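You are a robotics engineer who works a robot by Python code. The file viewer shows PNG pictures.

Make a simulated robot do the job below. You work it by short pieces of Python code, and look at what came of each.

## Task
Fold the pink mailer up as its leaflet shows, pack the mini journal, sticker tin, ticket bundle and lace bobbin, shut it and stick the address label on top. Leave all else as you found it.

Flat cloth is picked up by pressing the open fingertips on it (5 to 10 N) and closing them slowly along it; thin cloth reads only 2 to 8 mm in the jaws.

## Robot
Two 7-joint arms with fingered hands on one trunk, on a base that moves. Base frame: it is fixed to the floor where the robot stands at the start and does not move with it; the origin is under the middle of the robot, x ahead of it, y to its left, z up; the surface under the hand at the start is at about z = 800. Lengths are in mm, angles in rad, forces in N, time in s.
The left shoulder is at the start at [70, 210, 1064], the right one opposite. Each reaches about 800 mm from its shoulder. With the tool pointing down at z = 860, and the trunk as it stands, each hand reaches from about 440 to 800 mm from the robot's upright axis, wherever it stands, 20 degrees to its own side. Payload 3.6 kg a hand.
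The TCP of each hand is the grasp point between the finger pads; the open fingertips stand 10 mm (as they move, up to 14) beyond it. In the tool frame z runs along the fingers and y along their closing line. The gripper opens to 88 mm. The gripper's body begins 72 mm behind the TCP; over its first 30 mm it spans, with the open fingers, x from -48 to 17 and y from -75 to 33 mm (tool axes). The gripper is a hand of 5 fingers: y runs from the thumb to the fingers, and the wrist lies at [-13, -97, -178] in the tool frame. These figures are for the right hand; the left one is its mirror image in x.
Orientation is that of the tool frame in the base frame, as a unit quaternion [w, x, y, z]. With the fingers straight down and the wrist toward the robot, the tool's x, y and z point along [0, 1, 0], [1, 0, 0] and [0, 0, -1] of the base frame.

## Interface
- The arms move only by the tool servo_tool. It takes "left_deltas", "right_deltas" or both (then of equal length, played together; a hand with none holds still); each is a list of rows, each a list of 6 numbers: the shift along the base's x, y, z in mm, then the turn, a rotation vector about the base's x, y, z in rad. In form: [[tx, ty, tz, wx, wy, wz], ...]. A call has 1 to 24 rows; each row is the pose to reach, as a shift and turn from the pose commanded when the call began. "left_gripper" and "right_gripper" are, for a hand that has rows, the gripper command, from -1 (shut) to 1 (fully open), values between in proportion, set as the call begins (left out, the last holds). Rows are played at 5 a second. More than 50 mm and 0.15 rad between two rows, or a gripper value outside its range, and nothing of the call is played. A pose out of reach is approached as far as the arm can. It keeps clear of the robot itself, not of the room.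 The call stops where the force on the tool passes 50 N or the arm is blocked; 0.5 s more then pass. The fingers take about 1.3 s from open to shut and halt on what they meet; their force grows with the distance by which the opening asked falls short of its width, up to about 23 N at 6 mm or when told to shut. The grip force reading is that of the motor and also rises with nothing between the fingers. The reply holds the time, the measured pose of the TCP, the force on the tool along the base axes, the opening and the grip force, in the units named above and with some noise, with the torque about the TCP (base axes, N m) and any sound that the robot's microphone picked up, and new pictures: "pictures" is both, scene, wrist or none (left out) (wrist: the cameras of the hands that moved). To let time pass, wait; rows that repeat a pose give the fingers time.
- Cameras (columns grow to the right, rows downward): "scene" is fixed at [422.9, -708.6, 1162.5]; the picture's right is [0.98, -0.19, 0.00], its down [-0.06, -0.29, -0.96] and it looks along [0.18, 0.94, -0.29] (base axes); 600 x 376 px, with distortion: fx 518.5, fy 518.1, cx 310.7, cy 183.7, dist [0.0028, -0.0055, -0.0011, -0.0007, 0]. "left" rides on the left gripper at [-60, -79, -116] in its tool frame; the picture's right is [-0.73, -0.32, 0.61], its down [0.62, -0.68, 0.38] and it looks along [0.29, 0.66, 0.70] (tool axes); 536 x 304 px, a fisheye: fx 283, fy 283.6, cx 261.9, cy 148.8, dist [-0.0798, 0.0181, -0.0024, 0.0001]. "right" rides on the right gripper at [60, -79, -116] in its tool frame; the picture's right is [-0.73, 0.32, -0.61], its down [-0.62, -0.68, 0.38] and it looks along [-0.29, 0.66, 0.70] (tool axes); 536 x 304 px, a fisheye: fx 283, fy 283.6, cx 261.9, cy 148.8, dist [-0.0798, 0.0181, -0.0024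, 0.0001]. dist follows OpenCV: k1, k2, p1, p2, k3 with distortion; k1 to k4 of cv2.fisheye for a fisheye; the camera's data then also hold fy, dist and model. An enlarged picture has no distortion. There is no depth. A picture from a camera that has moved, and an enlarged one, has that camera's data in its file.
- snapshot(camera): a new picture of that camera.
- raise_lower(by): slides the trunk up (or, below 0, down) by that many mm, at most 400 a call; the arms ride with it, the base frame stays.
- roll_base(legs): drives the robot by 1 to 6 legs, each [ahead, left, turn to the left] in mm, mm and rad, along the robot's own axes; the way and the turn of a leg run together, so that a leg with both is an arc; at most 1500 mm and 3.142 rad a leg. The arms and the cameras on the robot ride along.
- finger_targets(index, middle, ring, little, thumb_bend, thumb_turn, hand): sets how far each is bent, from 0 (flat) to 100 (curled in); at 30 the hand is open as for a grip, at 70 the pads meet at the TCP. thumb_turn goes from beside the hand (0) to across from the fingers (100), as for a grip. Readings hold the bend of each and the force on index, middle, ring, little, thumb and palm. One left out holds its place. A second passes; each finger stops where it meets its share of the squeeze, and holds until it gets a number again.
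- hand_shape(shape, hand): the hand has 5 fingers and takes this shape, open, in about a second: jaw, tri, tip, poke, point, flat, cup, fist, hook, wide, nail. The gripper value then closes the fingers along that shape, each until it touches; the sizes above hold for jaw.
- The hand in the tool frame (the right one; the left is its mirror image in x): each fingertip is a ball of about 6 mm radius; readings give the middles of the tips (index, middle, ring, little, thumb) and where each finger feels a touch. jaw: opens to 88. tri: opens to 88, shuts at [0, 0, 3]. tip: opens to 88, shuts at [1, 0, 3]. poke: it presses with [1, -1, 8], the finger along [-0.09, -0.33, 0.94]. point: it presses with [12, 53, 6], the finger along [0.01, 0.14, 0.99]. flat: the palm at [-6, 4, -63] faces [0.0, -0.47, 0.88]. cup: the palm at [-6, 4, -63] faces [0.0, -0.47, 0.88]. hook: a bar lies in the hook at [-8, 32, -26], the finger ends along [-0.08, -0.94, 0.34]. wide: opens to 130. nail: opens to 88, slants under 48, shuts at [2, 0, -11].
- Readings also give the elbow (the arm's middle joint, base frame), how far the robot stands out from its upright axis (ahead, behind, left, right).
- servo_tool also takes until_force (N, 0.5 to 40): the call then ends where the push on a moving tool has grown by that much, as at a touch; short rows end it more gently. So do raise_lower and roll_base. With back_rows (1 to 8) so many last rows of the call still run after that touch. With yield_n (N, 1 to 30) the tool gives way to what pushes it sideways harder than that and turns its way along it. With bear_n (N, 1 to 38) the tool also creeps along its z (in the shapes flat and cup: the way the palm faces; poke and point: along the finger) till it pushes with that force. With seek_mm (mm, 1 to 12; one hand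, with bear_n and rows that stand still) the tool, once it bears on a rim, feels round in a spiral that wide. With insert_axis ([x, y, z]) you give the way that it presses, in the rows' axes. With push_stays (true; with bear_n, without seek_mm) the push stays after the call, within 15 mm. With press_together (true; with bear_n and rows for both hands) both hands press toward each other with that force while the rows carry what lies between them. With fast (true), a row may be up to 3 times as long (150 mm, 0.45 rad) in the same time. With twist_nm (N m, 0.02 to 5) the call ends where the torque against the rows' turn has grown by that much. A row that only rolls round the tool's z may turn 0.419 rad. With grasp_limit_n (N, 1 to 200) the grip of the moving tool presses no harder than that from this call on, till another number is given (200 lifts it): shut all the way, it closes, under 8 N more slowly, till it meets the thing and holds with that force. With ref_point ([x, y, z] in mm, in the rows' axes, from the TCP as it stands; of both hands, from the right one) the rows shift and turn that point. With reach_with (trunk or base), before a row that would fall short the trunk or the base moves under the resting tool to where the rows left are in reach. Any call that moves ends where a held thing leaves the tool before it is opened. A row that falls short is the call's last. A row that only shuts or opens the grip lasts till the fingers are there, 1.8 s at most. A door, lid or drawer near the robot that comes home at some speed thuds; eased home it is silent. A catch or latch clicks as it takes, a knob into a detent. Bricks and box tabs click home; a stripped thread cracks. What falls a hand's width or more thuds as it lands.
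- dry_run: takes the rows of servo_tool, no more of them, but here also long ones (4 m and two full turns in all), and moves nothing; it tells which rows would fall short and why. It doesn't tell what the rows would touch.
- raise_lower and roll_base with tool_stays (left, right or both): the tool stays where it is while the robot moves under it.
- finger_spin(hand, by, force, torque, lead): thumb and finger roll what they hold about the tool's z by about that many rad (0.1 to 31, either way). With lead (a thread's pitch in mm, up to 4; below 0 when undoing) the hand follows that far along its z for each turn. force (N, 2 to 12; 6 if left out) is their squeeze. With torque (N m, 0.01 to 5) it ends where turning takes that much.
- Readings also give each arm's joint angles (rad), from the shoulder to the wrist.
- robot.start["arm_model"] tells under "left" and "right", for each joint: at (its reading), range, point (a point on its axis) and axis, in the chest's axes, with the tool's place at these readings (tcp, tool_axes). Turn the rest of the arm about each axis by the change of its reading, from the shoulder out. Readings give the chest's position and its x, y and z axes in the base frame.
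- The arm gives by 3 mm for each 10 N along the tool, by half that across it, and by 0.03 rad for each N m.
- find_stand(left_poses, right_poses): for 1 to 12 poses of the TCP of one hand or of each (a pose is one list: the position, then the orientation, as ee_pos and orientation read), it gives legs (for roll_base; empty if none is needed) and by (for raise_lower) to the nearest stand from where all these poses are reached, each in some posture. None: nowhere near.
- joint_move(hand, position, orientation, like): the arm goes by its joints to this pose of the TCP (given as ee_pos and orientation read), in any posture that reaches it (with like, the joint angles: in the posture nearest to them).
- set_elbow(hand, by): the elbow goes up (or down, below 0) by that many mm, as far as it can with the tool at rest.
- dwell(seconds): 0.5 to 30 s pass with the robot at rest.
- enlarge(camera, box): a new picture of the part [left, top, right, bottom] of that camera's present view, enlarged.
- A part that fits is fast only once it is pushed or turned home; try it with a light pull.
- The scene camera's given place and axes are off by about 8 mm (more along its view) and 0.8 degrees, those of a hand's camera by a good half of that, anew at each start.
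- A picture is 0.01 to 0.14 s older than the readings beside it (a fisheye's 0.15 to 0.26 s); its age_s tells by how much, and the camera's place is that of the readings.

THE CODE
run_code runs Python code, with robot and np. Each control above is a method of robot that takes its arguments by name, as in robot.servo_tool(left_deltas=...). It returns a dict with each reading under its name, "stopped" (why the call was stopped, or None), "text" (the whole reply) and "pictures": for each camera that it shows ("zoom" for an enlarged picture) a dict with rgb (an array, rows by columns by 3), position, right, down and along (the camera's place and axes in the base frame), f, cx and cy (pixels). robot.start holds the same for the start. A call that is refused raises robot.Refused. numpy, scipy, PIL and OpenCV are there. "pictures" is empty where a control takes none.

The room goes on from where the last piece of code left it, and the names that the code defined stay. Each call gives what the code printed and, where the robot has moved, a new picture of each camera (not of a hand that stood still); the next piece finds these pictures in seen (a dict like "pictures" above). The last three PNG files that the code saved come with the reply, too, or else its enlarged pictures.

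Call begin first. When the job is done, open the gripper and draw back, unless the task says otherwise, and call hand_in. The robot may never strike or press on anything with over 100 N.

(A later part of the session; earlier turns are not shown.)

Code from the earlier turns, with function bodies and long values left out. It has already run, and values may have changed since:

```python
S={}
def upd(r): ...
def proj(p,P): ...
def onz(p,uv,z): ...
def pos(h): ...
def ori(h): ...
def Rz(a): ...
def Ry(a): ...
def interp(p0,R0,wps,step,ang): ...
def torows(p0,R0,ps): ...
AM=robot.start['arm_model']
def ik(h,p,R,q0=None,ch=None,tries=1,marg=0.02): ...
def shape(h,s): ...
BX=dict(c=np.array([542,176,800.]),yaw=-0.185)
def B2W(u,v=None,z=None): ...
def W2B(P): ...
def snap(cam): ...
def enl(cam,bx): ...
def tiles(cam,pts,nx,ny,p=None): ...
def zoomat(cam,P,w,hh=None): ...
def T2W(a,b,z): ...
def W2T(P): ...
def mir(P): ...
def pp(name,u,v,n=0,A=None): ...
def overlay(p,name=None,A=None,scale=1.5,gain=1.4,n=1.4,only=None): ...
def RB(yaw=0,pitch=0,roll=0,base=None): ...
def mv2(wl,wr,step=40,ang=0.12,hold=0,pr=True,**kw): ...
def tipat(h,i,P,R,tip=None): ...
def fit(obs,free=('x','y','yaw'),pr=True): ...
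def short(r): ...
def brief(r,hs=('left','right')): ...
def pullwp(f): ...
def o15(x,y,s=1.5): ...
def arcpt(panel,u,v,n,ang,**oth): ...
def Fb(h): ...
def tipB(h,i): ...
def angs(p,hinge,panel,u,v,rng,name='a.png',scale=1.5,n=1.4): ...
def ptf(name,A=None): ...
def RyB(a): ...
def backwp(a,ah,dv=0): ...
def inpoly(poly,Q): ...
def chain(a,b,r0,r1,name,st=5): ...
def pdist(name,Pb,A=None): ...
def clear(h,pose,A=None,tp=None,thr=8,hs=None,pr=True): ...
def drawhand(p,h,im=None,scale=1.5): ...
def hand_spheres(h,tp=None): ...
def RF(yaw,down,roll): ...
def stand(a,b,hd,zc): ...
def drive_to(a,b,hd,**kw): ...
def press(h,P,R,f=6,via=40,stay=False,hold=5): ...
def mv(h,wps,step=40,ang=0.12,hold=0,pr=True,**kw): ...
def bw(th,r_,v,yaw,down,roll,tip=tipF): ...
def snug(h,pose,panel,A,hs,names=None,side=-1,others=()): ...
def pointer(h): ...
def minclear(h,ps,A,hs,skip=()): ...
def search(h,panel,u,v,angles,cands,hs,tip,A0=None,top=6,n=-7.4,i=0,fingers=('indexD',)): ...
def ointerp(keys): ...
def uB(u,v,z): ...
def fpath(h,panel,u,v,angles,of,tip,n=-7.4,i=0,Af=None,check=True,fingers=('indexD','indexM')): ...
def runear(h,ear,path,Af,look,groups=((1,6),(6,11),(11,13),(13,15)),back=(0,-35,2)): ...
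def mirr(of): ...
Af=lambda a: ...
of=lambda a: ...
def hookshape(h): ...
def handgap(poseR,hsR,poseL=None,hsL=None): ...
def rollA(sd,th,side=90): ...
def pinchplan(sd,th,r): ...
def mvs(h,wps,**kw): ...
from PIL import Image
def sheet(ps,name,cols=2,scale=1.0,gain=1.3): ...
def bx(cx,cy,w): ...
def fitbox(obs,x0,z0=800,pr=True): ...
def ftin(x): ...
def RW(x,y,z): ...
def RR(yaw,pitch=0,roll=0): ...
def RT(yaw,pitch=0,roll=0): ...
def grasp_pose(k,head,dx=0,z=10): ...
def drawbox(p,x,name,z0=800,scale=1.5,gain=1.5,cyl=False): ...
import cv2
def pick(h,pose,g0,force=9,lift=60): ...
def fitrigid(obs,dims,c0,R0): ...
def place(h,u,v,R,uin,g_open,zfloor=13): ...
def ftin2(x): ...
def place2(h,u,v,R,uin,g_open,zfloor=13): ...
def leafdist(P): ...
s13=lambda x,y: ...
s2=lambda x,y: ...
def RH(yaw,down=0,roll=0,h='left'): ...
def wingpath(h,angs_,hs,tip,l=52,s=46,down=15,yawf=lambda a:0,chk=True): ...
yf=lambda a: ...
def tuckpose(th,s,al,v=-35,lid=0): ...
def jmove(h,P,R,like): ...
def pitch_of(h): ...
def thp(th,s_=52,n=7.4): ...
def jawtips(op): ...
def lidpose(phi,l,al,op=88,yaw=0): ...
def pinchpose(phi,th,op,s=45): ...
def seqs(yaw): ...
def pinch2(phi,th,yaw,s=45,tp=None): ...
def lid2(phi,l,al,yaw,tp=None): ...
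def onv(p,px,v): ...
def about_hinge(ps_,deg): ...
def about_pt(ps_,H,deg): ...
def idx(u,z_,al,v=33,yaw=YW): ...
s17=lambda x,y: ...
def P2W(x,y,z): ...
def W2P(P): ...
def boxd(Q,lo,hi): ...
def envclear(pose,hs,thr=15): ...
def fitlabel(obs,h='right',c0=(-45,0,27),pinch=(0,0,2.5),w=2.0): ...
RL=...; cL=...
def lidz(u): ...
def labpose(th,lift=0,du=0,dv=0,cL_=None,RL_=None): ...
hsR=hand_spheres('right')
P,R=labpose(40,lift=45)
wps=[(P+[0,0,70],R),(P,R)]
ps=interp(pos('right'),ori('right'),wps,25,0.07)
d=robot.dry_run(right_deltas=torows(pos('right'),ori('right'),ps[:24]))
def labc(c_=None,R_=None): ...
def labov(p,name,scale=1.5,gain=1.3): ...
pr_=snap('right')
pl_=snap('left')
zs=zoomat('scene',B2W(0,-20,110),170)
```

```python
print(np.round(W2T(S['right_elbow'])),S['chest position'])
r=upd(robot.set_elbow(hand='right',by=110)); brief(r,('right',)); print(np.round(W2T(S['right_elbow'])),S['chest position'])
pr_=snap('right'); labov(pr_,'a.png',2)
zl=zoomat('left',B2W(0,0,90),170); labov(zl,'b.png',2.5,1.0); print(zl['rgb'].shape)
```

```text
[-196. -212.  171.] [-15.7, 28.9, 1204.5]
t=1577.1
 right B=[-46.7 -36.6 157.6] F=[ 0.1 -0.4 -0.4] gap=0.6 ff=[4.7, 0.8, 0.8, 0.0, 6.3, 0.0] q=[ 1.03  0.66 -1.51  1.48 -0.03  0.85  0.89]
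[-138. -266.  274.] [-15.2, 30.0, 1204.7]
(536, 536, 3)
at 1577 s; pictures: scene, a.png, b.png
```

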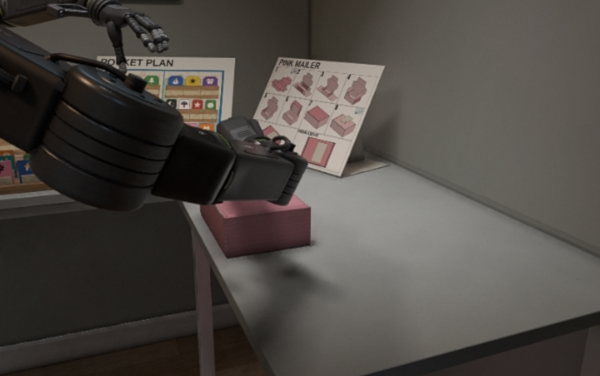

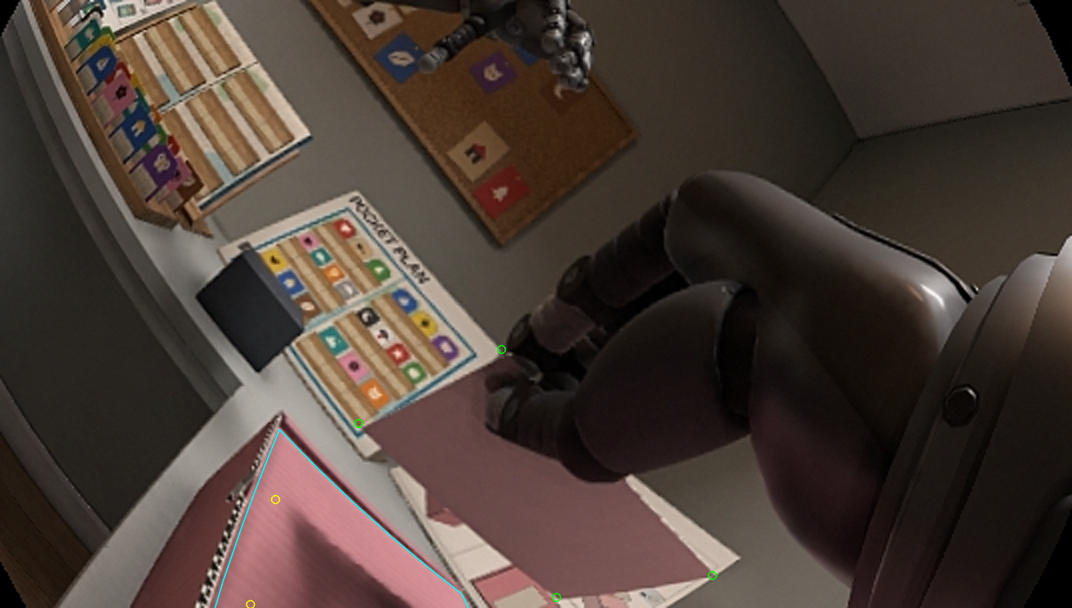

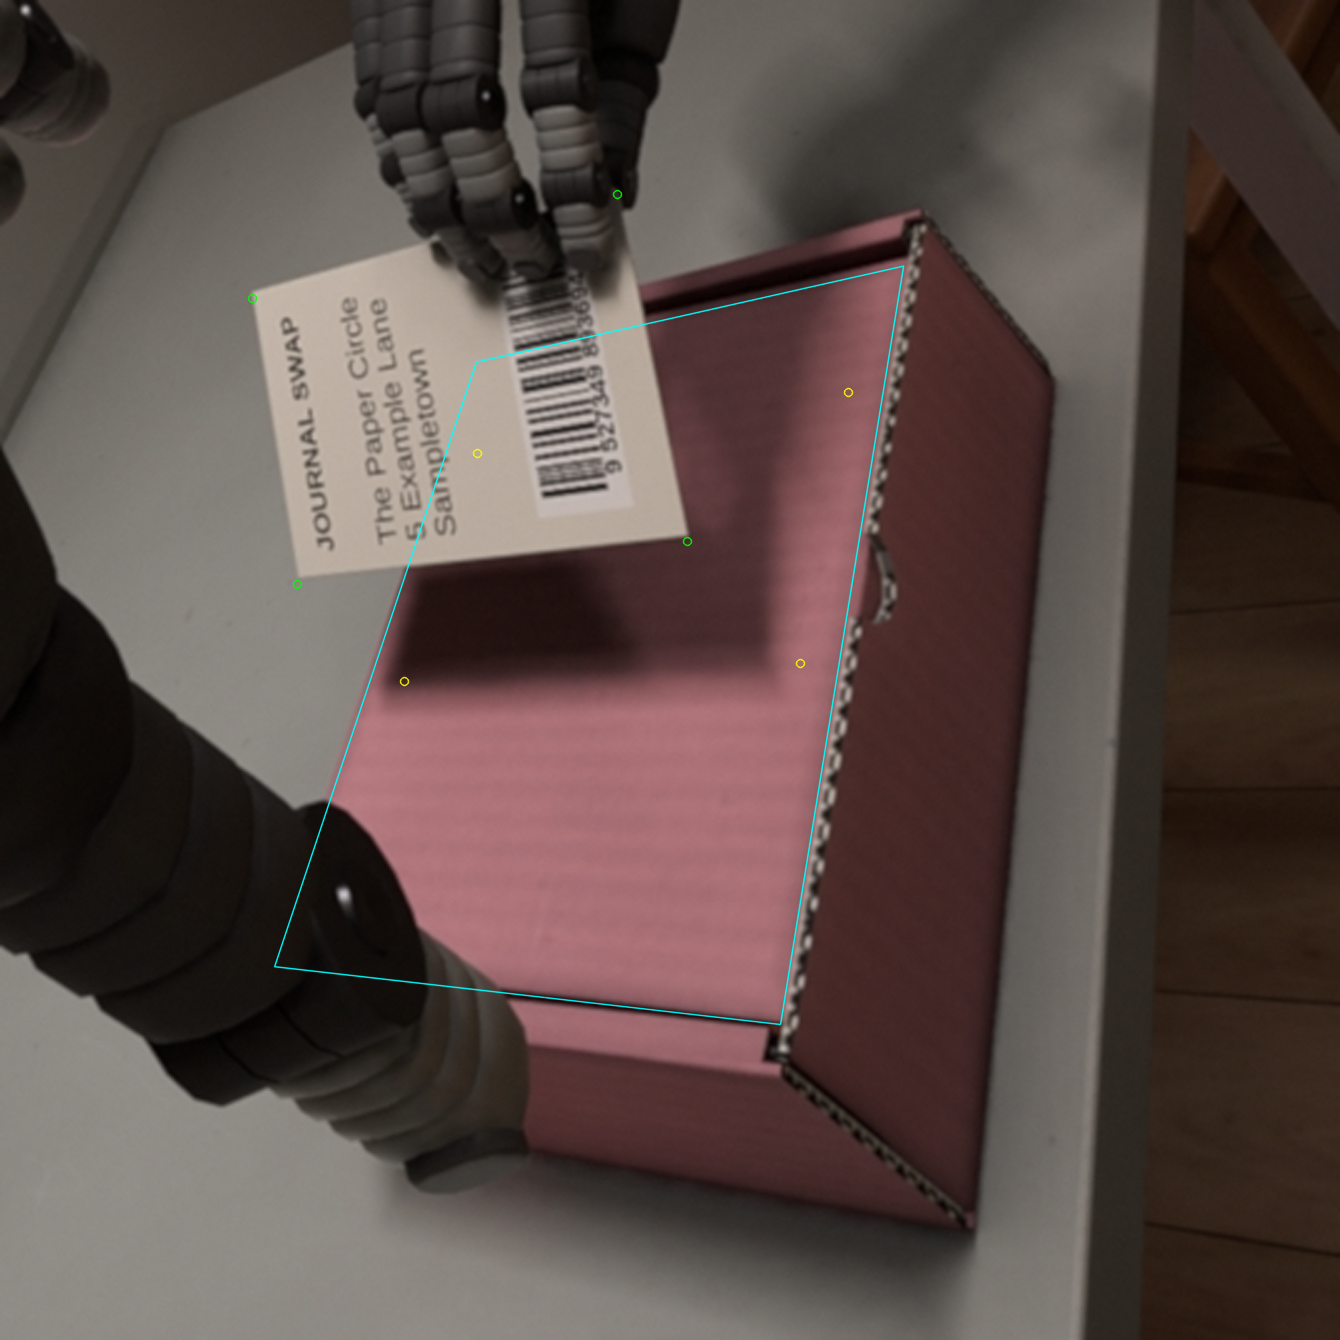

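```python
def sc_(px,s): return ((px[0]+0.5)/s-0.5,(px[1]+0.5)/s-0.5)
cL,RL=fitlabel([(zl,(1,-1),sc_((251,292),2.5)),(zl,(1,1),sc_((299,577),2.5)),(zl,(-1,1),sc_((688,534),2.5)),(pr_,(-1,1),sc_((364,428),2)),(pr_,(1,-1),sc_((714,576),2)),(pr_,(1,1),sc_((557,598),2))])
print({k:np.round(W2B(v),1) for k,v in labc().items()})
P,R=labpose(40,lift=6,du=0.5,dv=-1)
clear('right',(P,R),hs=hsR,thr=20)
mvs('right',(P,R),step=8,hold=2)
print({k:np.round(W2B(v),1) for k,v in labc().items()}); print(np.round(W2T(S['right_elbow'])))
pr_=snap('right'); labov(pr_,'a.png',2)
zl=zoomat('left',B2W(0,0,80),150); labov(zl,'b.png',2,1.0)
```

```text
centre in tool [-42.  -10.9  31.7] rot [7.9 4.  9. ] pinch on label [-44.8 -26.9   0.1] res 1.81
{(-1, -1): array([-59.4, -43.1, 163. ]), (-1, 1): array([-57.9,  14.6, 113.5]), (1, 1): array([ 57.1,  14.8, 117.4]), (1, -1): array([ 55.5, -42.8, 167. ])}
{}
t=1578.8
 right B=[-46.  -35.1 117. ] F=[ 0.9  0.2 -0.3] gap=0.6 ff=[4.8, 0.9, 0.8, 0.0, 6.4, 0.1] q=[ 0.95  0.6  -1.49  1.35 -0.04  0.93  0.81]
{(-1, -1): array([-58.8, -41.6, 122.2]), (-1, 1): array([-56.8,  16.8,  73.7]), (1, 1): array([58.1, 16.7, 78.3]), (1, -1): array([ 56.1, -41.7, 126.9])}
[-144. -251.  254.]
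at 1579 s; pictures: scene, right, a.png, b.png
```

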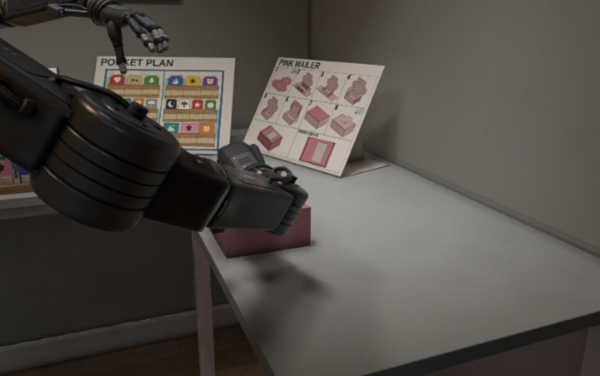

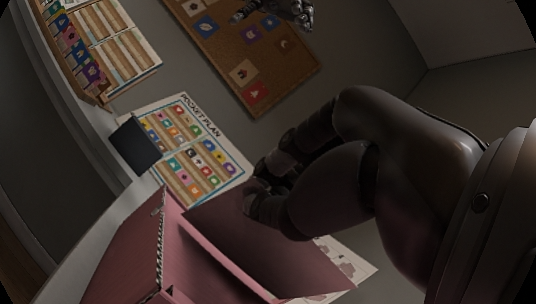

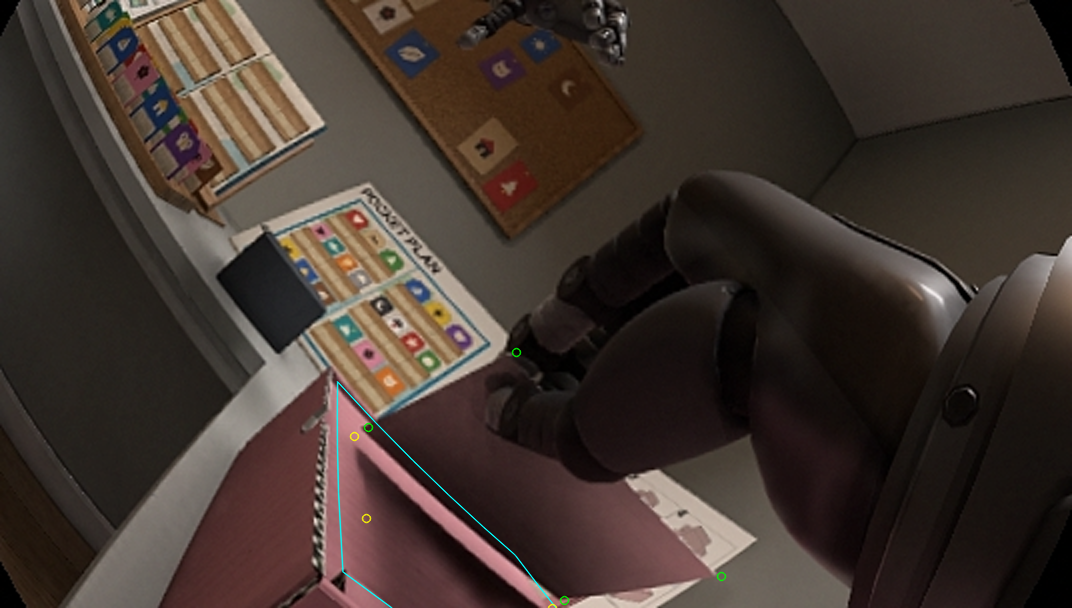

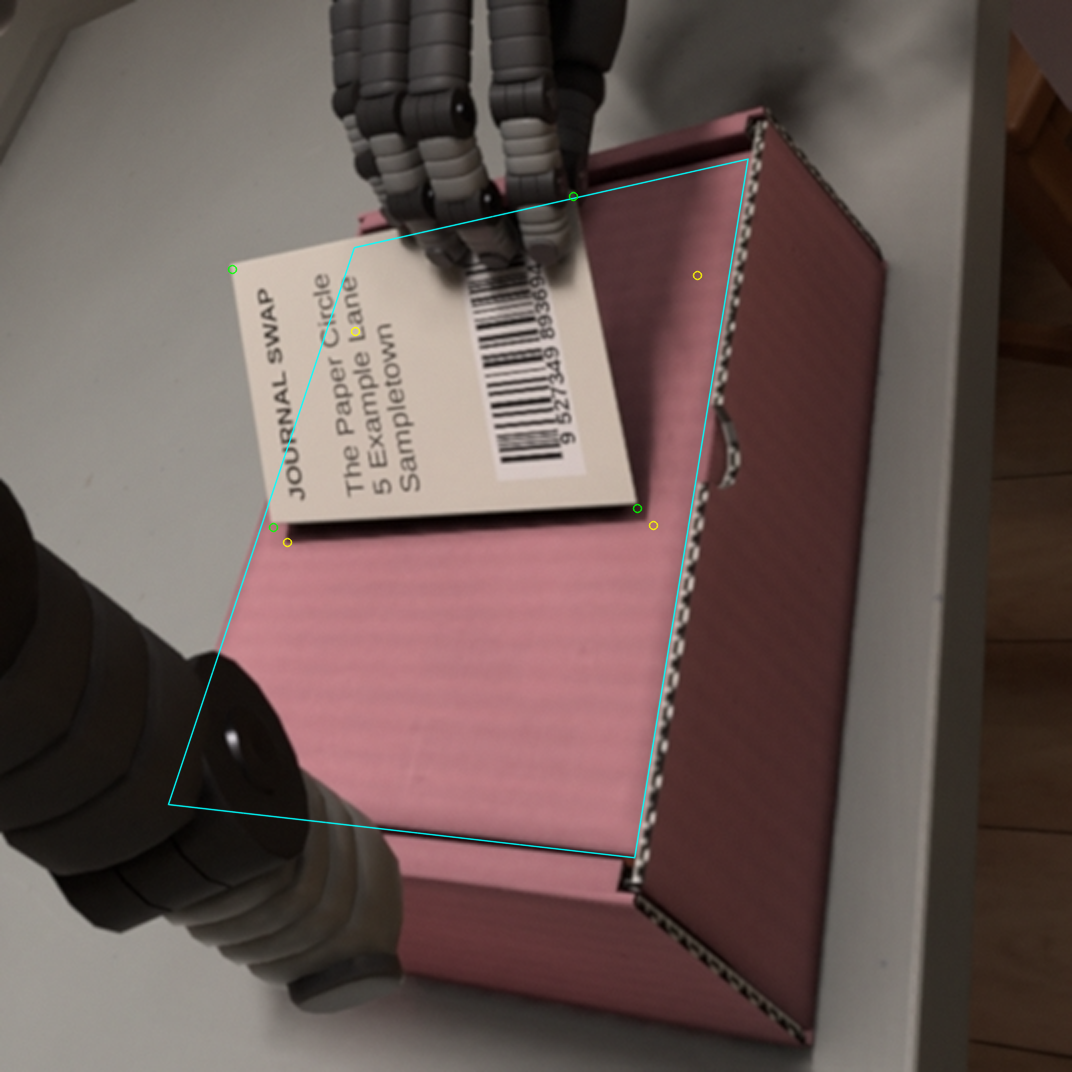

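```python
P40,R40=labpose(40,lift=0,du=0.5,dv=0)
def arcP(th,dz=0):
    rr=65.0; a0=np.radians(40); a=np.radians(th)
    return P40+Rz(BX['yaw'])@np.array([0,-rr*(np.cos(a)-np.cos(a0)),rr*(np.sin(a)-np.sin(a0))+dz])
mvs('right',(P40,R40),step=2,hold=1)
for th in (36,32,28):
    mvs('right',(arcP(th),R40),step=2,pr=(th==28))
pr_=snap('right'); labov(pr_,'a.png',2)
zl=zoomat('left',B2W(0,0,80),150); labov(zl,'b.png',2,1.0)
```

```text
t=1580.0
 right B=[-46.2 -34.2 110. ] F=[-0.4 -0.4  0.2] gap=0.0 ff=[5.0, 0.6, 0.9, 0.0, 6.5, 0.0] q=[ 0.94  0.59 -1.5   1.32 -0.04  0.94  0.8 ]
t=1582.8
 right B=[-45.5 -39.8 100.8] F=[0.  0.2 0.3] gap=0.0 ff=[5.0, 0.6, 0.9, 0.0, 6.3, 0.0] q=[ 0.93  0.58 -1.49  1.29 -0.04  0.97  0.79]
at 1583 s; pictures: scene, right, a.png, b.png
```

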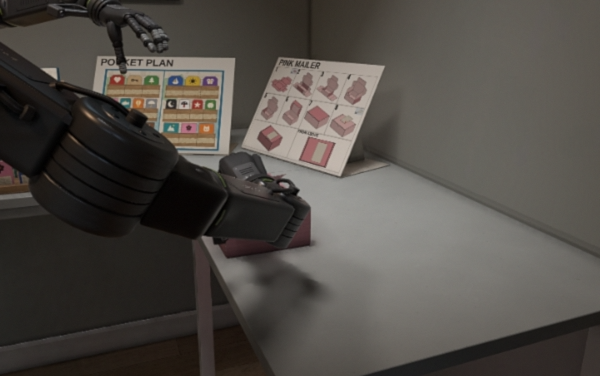

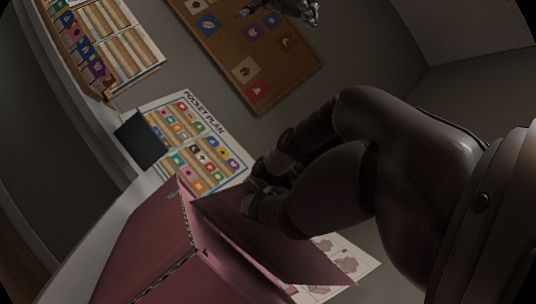

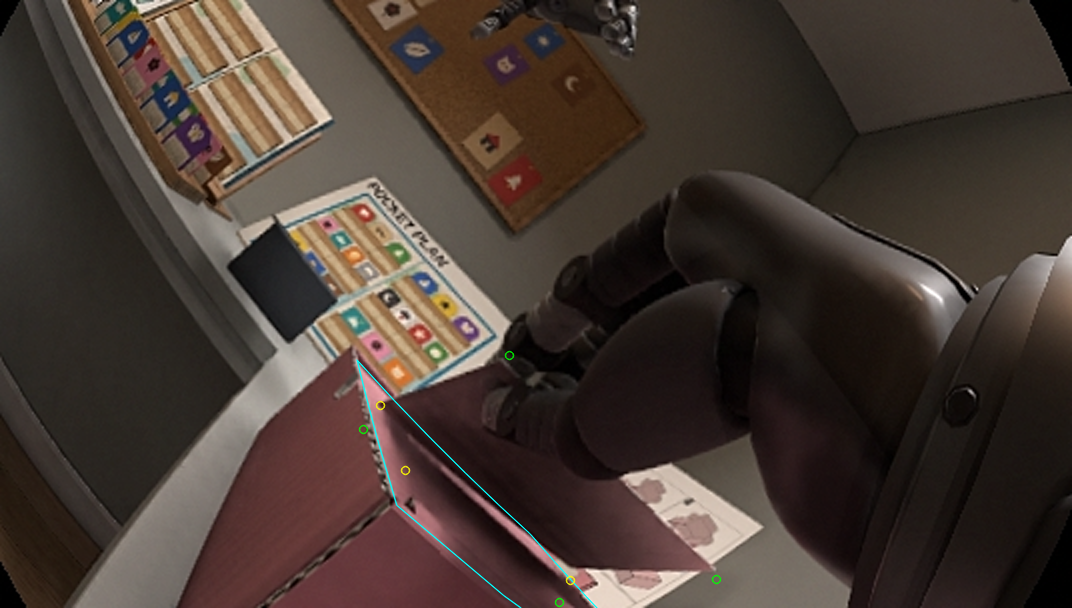

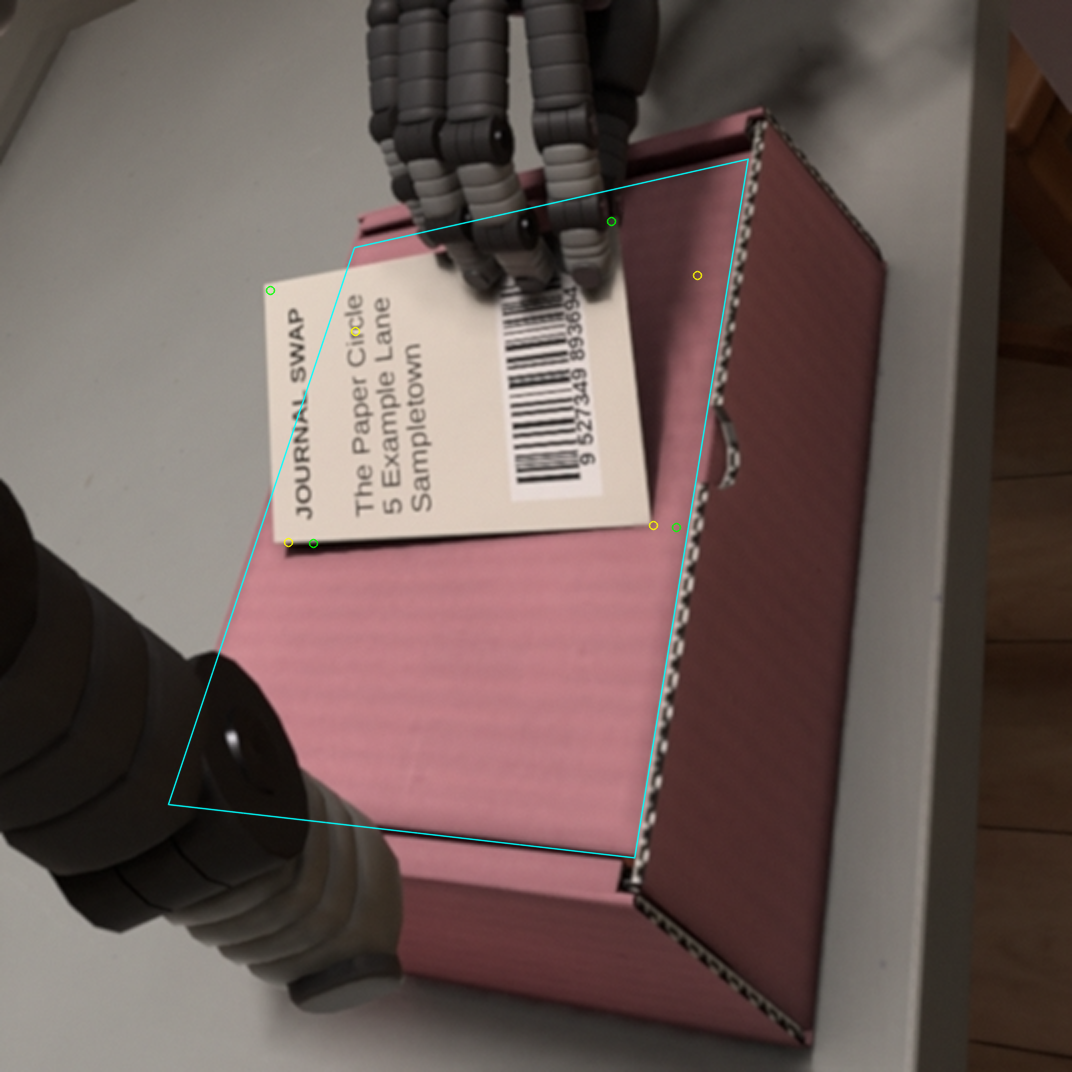

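```python
mvs('right',(arcP(22),R40),step=2,pr=False)
mvs('right',(arcP(16),R40),step=2,hold=1)
print('thumb',tipB('right',4),'lid',lidz(-45)); clear('right',(pos('right'),ori('right')),hs=hand_spheres('right'),thr=12)
pr_=snap('right'); labov(pr_,'a.png',2,1.8)
zl=zoomat('left',B2W(0,0,80),150); labov(zl,'b.png',2,1.0)
```

```text
t=1585.5
 right B=[-44.2 -45.7  87.2] F=[-0.6  0.4  0.2] gap=0.0 ff=[6.1, 1.1, 0.5, 0.1, 7.1, 0.0] q=[ 0.93  0.57 -1.53  1.23 -0.01  1.01  0.75]
thumb [-43.  -46.8  82.4] lid 68.04310344827586
{'lid/thumbD': 8.4, 'lid/thumbP': 11.4}
at 1585 s; pictures: scene, right, a.png, b.png
```

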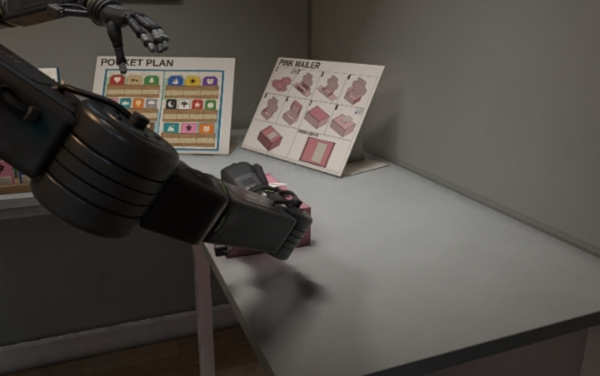

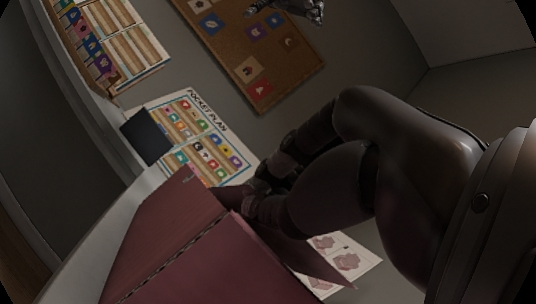

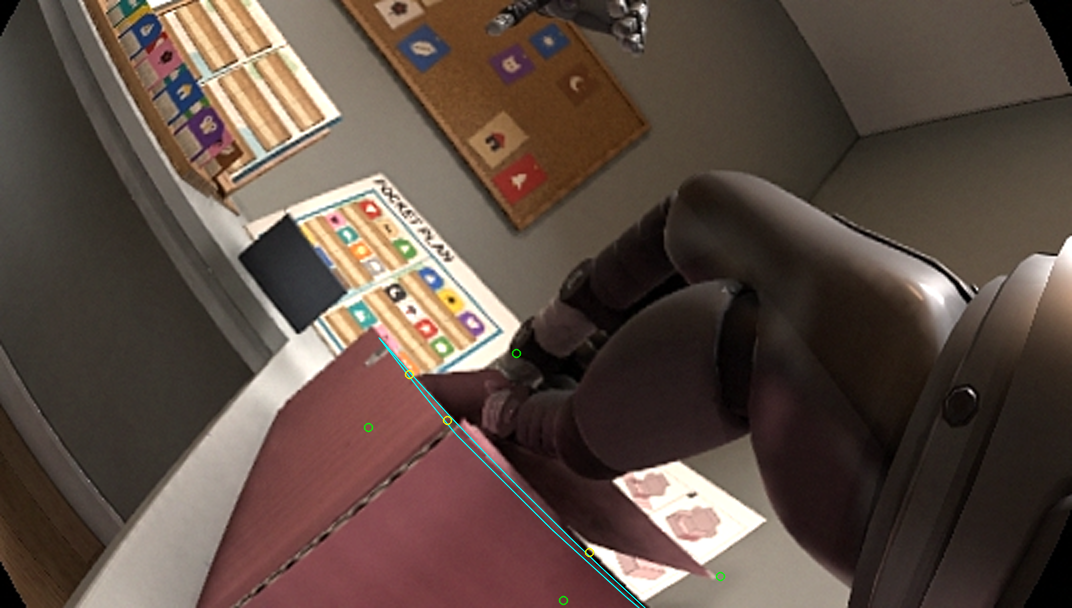

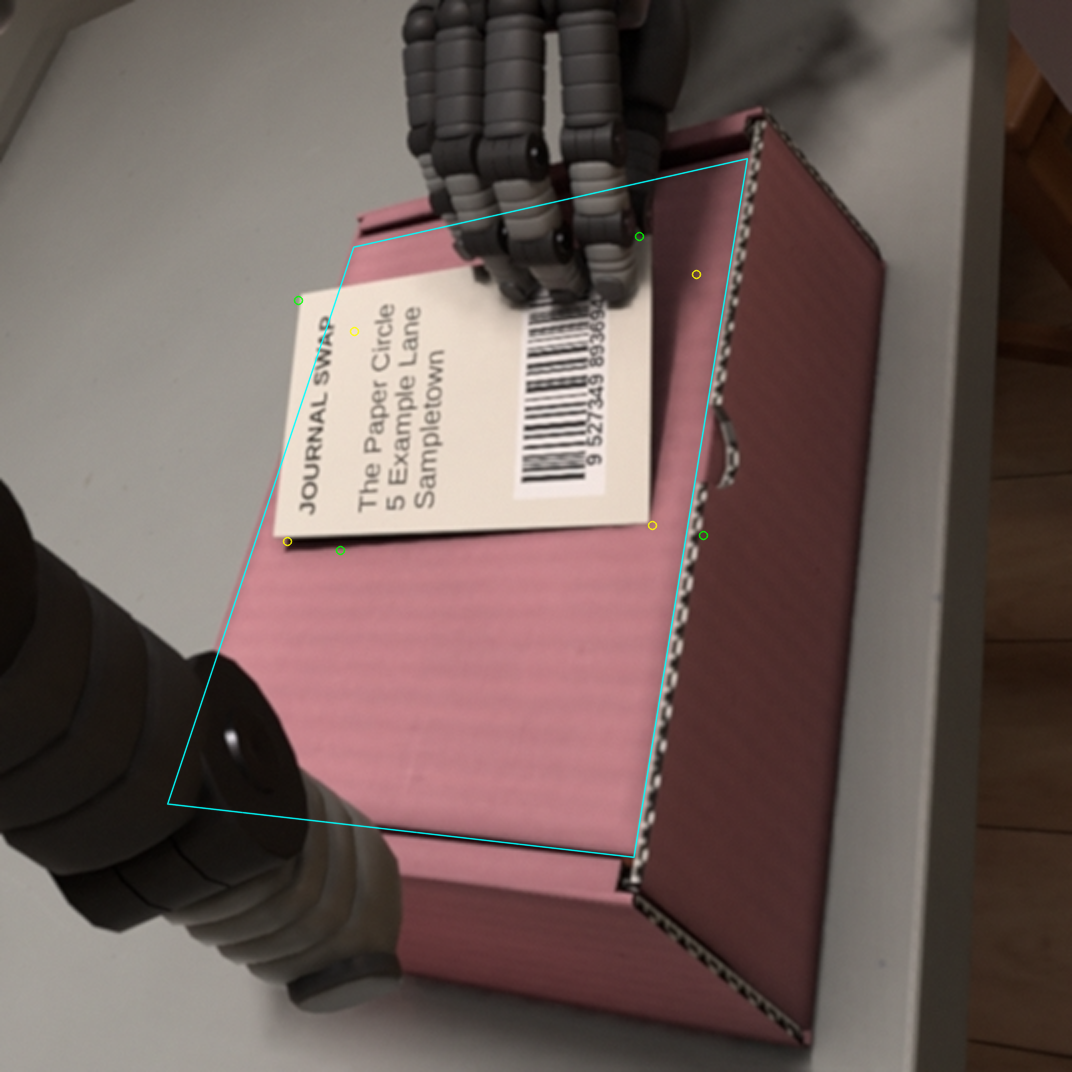

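```python
mvs('right',(arcP(11),R40),step=2,hold=1); print('thumb',tipB('right',4))
shape('left','poke')
Rl=RT(-55,25)
def pokeP(u,v,z,R,h='left'):
    tp=np.array(S[h+'_fingertips'][0]); return B2W(u,v,z+6)-R@tp
Pl=pokeP(-8,9,lidz(-8)+2,Rl); print(S['left_fingertips'],np.round(W2B(Pl)))
hsR=hand_spheres('right'); hsL=hand_spheres('left')
print(handgap((pos('right'),ori('right')),hsR,(Pl,Rl),hsL))
hsRo=hand_spheres('right',jawtips(50)) if True else None
print(handgap((pos('right'),ori('right')),hsRo,(Pl,Rl),hsL))
clear('left',(Pl,Rl),hs=hsL,thr=20); print(ik('left',Pl,Rl))
```

```text
t=1586.5
 right B=[-46.8 -48.6  82.4] F=[ 0.5 -0.3  1.4] gap=0.0 ff=[6.4, 1.9, 0.6, 0.1, 7.9, 0.0] q=[ 0.92  0.57 -1.53  1.22 -0.01  1.02  0.74]
thumb [-45.6 -49.7  77.6]
[[-1.8, 3.2, 3.7], [7.4, -3.1, -34.8], [20.6, -5.4, -40.8], [32.3, -6.6, -47.3], [-8.2, 0.0, -31.1]] [-9. 14. 79.]
(45, 'indexD', 'ringD')
(32, 'indexP', 'ringD')
{'lid/indexD': 2.5, 'lid/indexM': 19.0}
(np.float64(0.0), array([ 0.82,  0.86, -1.28,  1.83,  1.07, -0.33, -0.04]))
at 1588 s; pictures: scene, right, left
```

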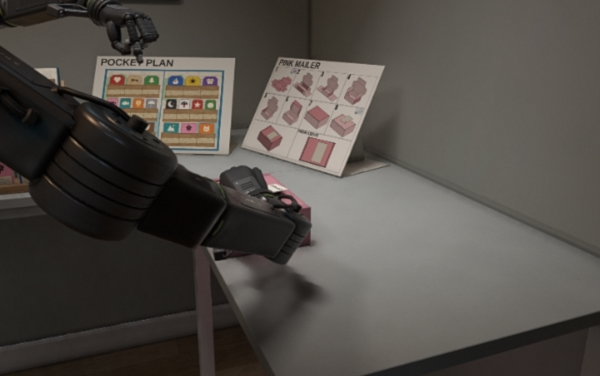

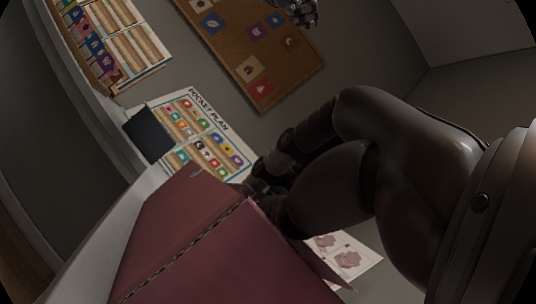

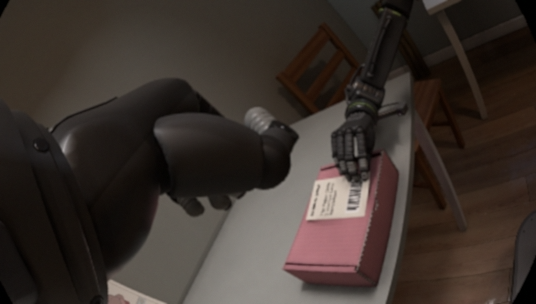

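```python
mv('left',[(B2W(-30,70,170),Rl),(Pl+[0,0,40],Rl),(Pl+[0,0,15],Rl)],step=30,hold=1)
print(tipB('left',0),np.round(W2T(S['left_elbow'])))
zl=zoomat('left',B2W(0,-15,75),260); labov(zl,'b.png',2,1.0)
pr_=snap('right'); labov(pr_,'a.png',2,1.8)
```

```text
t=1591.9
 left B=[-7.6 11.7 93.2] F=[-0.7 -0.3 -0.3] gap=0.0 ff=[0.0, 0.1, 0.0, 0.0, 0.1, 0.0] q=[ 1.17  0.89 -1.66  1.87  0.73 -0.21  0.5 ]
[-8.2  9.1 92. ] [-160.  538.  313.]
at 1592 s; pictures: scene, left, b.png, a.png
```

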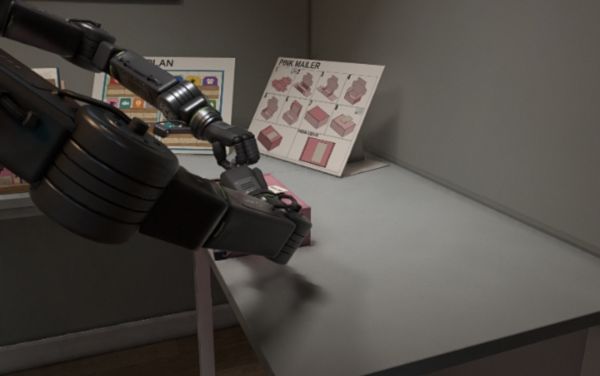

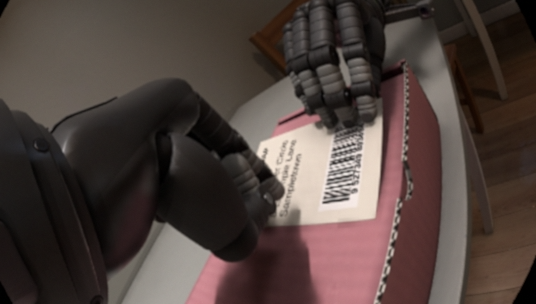

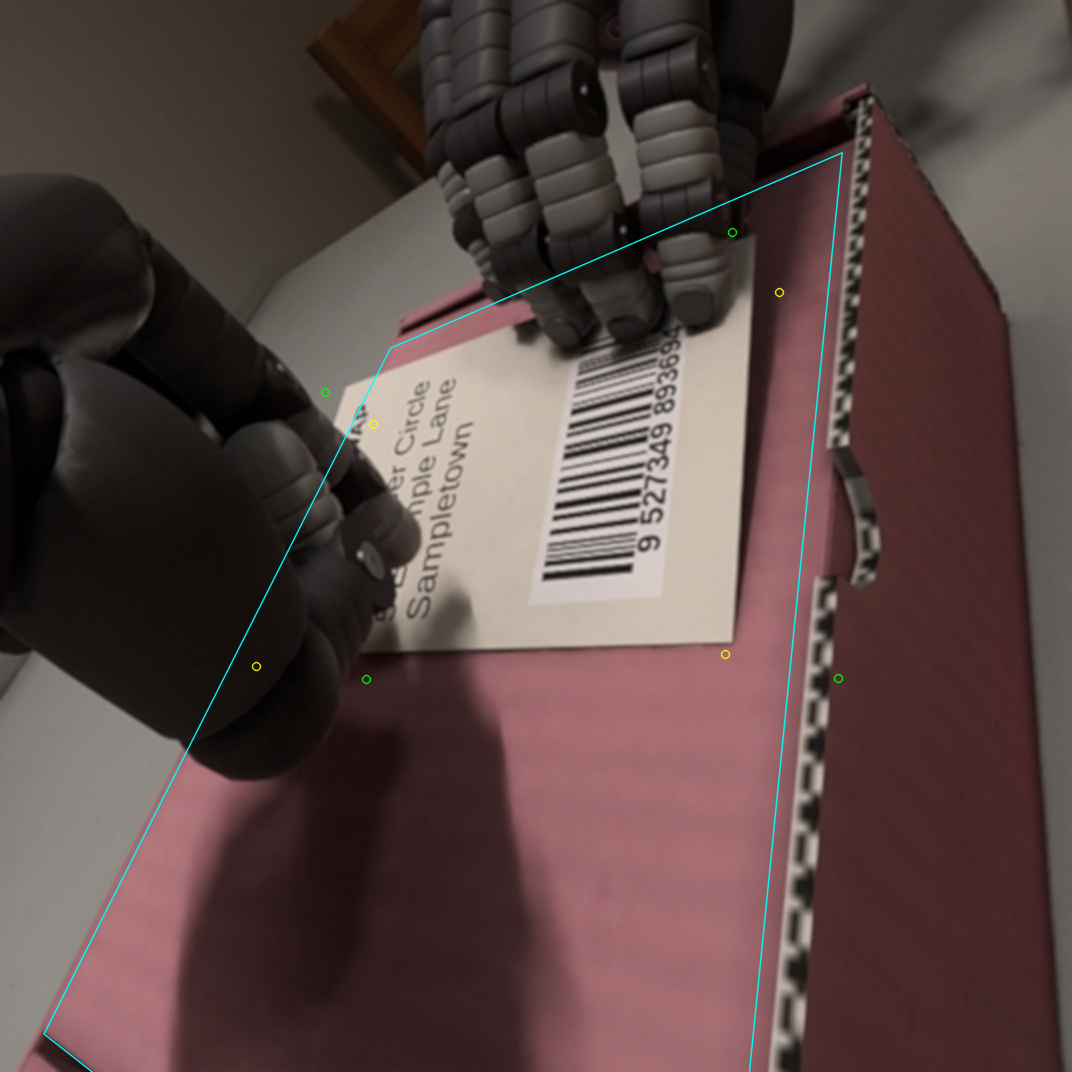

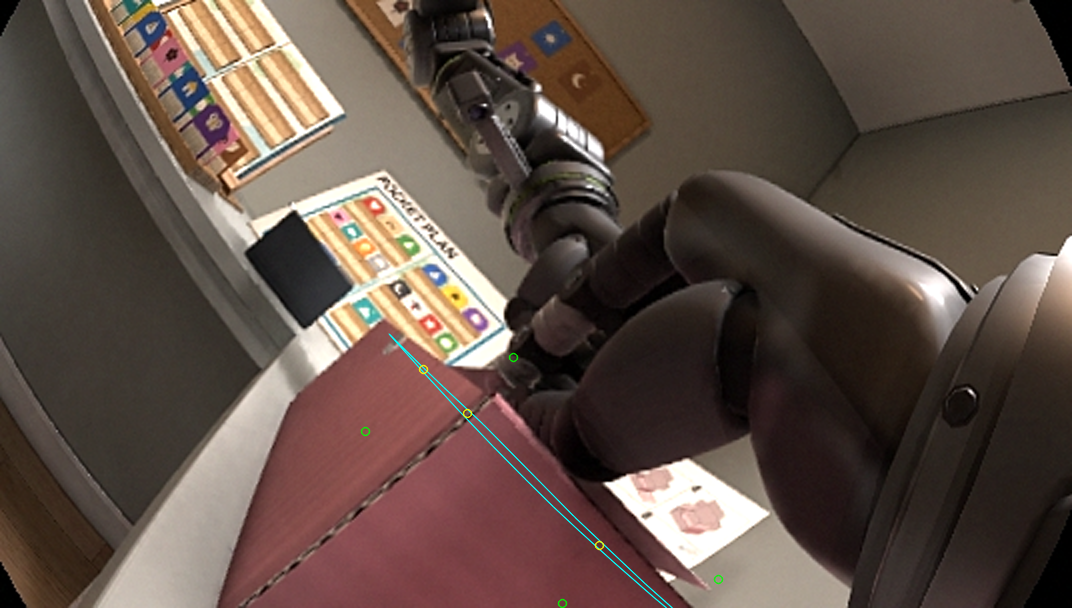

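```python
for px,u in [((733,641),-57),((550,647),-30),((370,653),10)]:
    print(np.round(W2B(onz(zl,sc_(px,2),800+lidz(u))),1))
for px,z in [((756,236),83),((345,386),87)]: print(np.round(W2B(onz(zl,sc_(px,2),800+z)),1))
# box reference: front-right outer top corner, back-right outer top corner, notch ends
for px,z in [((868,85),72),((400,320),72),((838,446),70),((826,578),70)]: print('box',np.round(W2B(onz(zl,sc_(px,2),800+z)),1))
```

```text
[-58.4  15.8  67.6]
[-27.   15.6  68.6]
[18.4 15.4 70.1]
[-61.8 -54.8  83. ]
[ 53.6 -58.6  87. ]
box [ -73.3 -109.6   72. ]
box [  72.4 -109.2   72. ]
box [-71.9 -13.9  70. ]
box [-71.7   8.8  70. ]
at 1592 s; pictures: none, as the robot has not moved
```

```python
Pl=pokeP(-10,8,lidz(-10)+2,Rl)
mv('left',(Pl+[0,0,5],Rl),step=4,pr=False)
mv('left',(Pl+[0,0,-4],Rl),step=1.0,until_force=1.2); print(tipB('left',0))
mv('left',(pos('left'),None),hold=4,bear_n=2,push_stays=True); print(tipB('left',0))
r=upd(robot.finger_targets(hand='right',index=52,middle=52,ring=52,little=52)); brief(r); print(tipB('right',4),tipB('right',0),S['right_bend'])
zl=zoomat('left',B2W(0,-15,75),260); labov(zl,'b.png',2,1.0)
```

```text
t=1595.1
 left B=[-10.6  11.3  79. ] F=[-0.1 -0.8  0.9] gap=0.0 ff=[0.2, 0.0, 0.0, 0.0, 0.0, 0.0] q=[ 1.13  0.88 -1.66  1.85  0.71 -0.19  0.49]
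  stopped in row 8 (left hand): the force on the tool changed by as much as was asked; the commanded pose now lies on the row's line, as far along as the tool got
[-10.8   7.6  77. ]
t=1596.3
 left B=[-10.9  10.6  78. ] F=[-1.   0.2  2.5] gap=0.0 ff=[2.2, 0.0, 0.1, 0.0, 0.0, 0.0] q=[ 1.12  0.88 -1.66  1.85  0.71 -0.19  0.49]
[-11.9   8.6  76.2]
t=1598.6
 left B=[-10.5  10.2  78.4] F=[-0.3  0.2  1.3] gap=0.0 ff=[1.8, 0.1, 0.0, 0.0, 0.0, 0.0] q=[ 1.13  0.88 -1.66  1.85  0.71 -0.19  0.49]
 right B=[-46.5 -47.4  80.9] F=[-0.5  0.3  0.8] gap=14.3 ff=[0.0, 0.1, 0.0, 0.1, 1.4, 0.0] q=[ 0.92  0.58 -1.53  1.25 -0.02  1.    0.75]
[-45.8 -48.3  74.7] [-53.7 -30.4  98.3] [53.0, 55.0, 54.0, 55.0, 69.0, 100.0]
at 1599 s; pictures: scene, right, left, b.png
```

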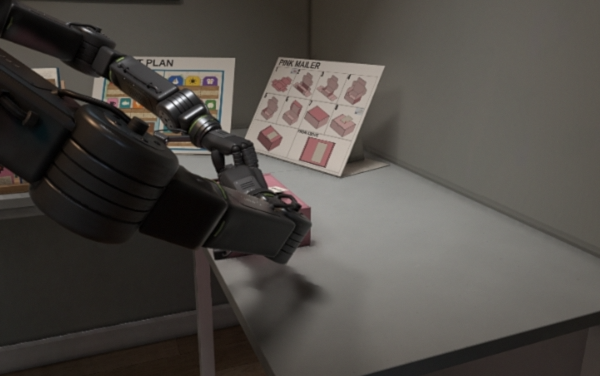

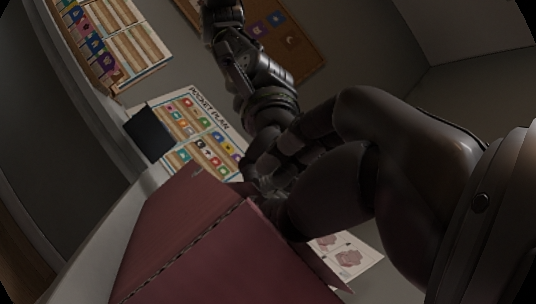

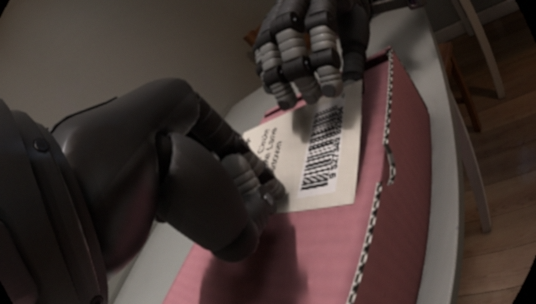

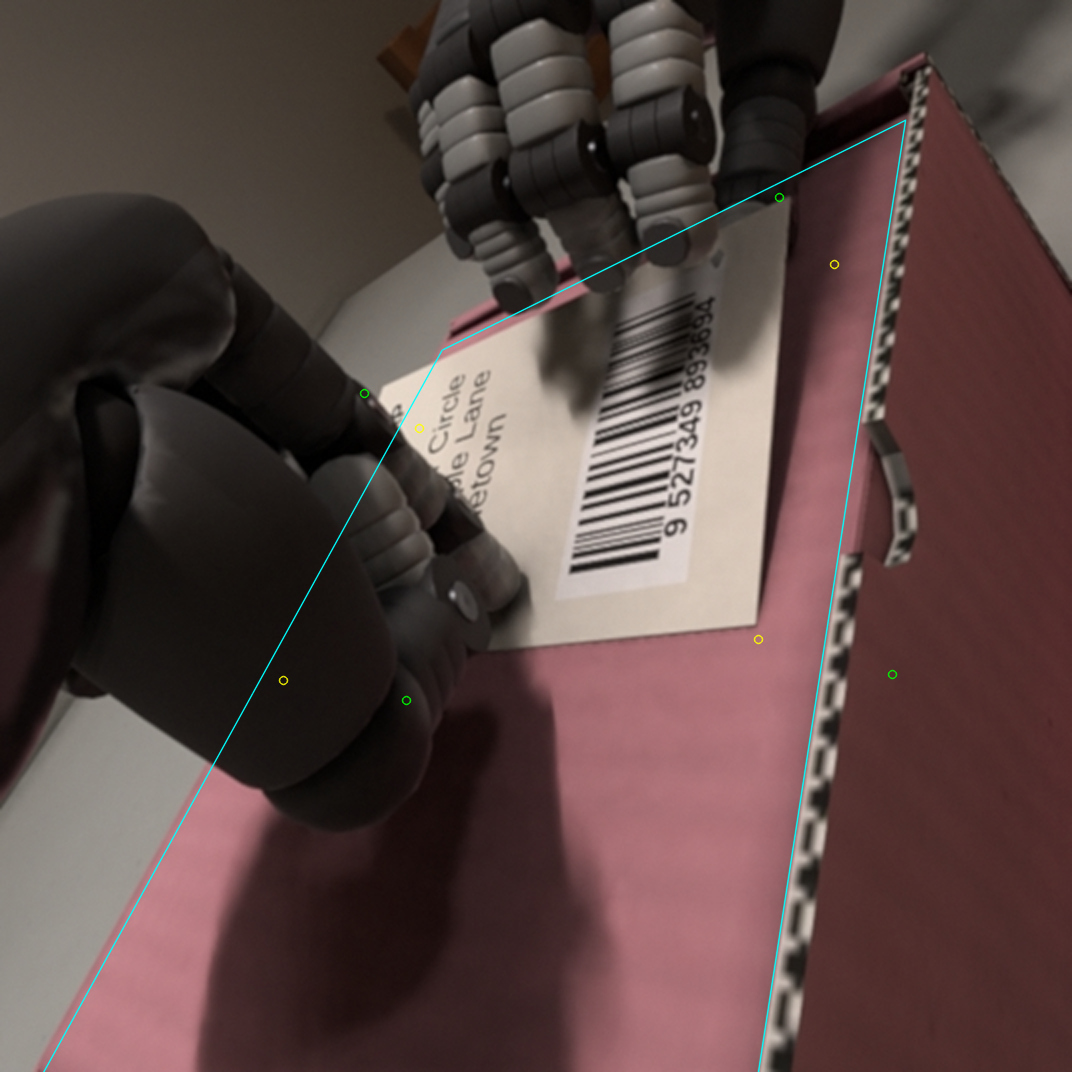

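```python
p0=pos('right'); dB=lambda *x: Rz(BX['yaw'])@np.array(x,float)
mvs('right',(p0+dB(-1,-3,2),R40),step=1.5)
mvs('right',(p0+dB(-4,-11,2.5),R40),step=1.5); brief(S) if 'text' in S else None
zl=zoomat('left',B2W(0,-15,75),260); labov(zl,'a.png',1.6,1.0)
mvs('right',(p0+dB(-8,-24,3),R40),step=1.5,hold=1); brief(S) if 'text' in S else None
zl=zoomat('left',B2W(0,-15,75),260); labov(zl,'b.png',1.6,1.0)
```

```text
t=1599.6
 right B=[-48.6 -50.9  83.1] F=[-0.3  0.4 -0.2] gap=15.1 ff=[0.0, 0.0, 0.0, 0.1, 0.6, 0.0] q=[ 0.93  0.59 -1.53  1.26 -0.02  1.    0.75]
t=1601.1
 right B=[-50.5 -59.7  83.5] F=[-0.5 -0.7 -0.7] gap=15.0 ff=[0.0, 0.0, 0.0, 0.0, 0.3, 0.0] q=[ 0.92  0.61 -1.52  1.27 -0.01  1.02  0.74]
t=1603.7
 right B=[-54.6 -71.2  83.9] F=[-0.4 -0.8  0.2] gap=16.5 ff=[0.0, 0.1, 0.0, 0.0, 0.0, 0.1] q=[ 0.92  0.65 -1.53  1.3  -0.02  1.02  0.75]
at 1604 s; pictures: scene, right, a.png, b.png
```

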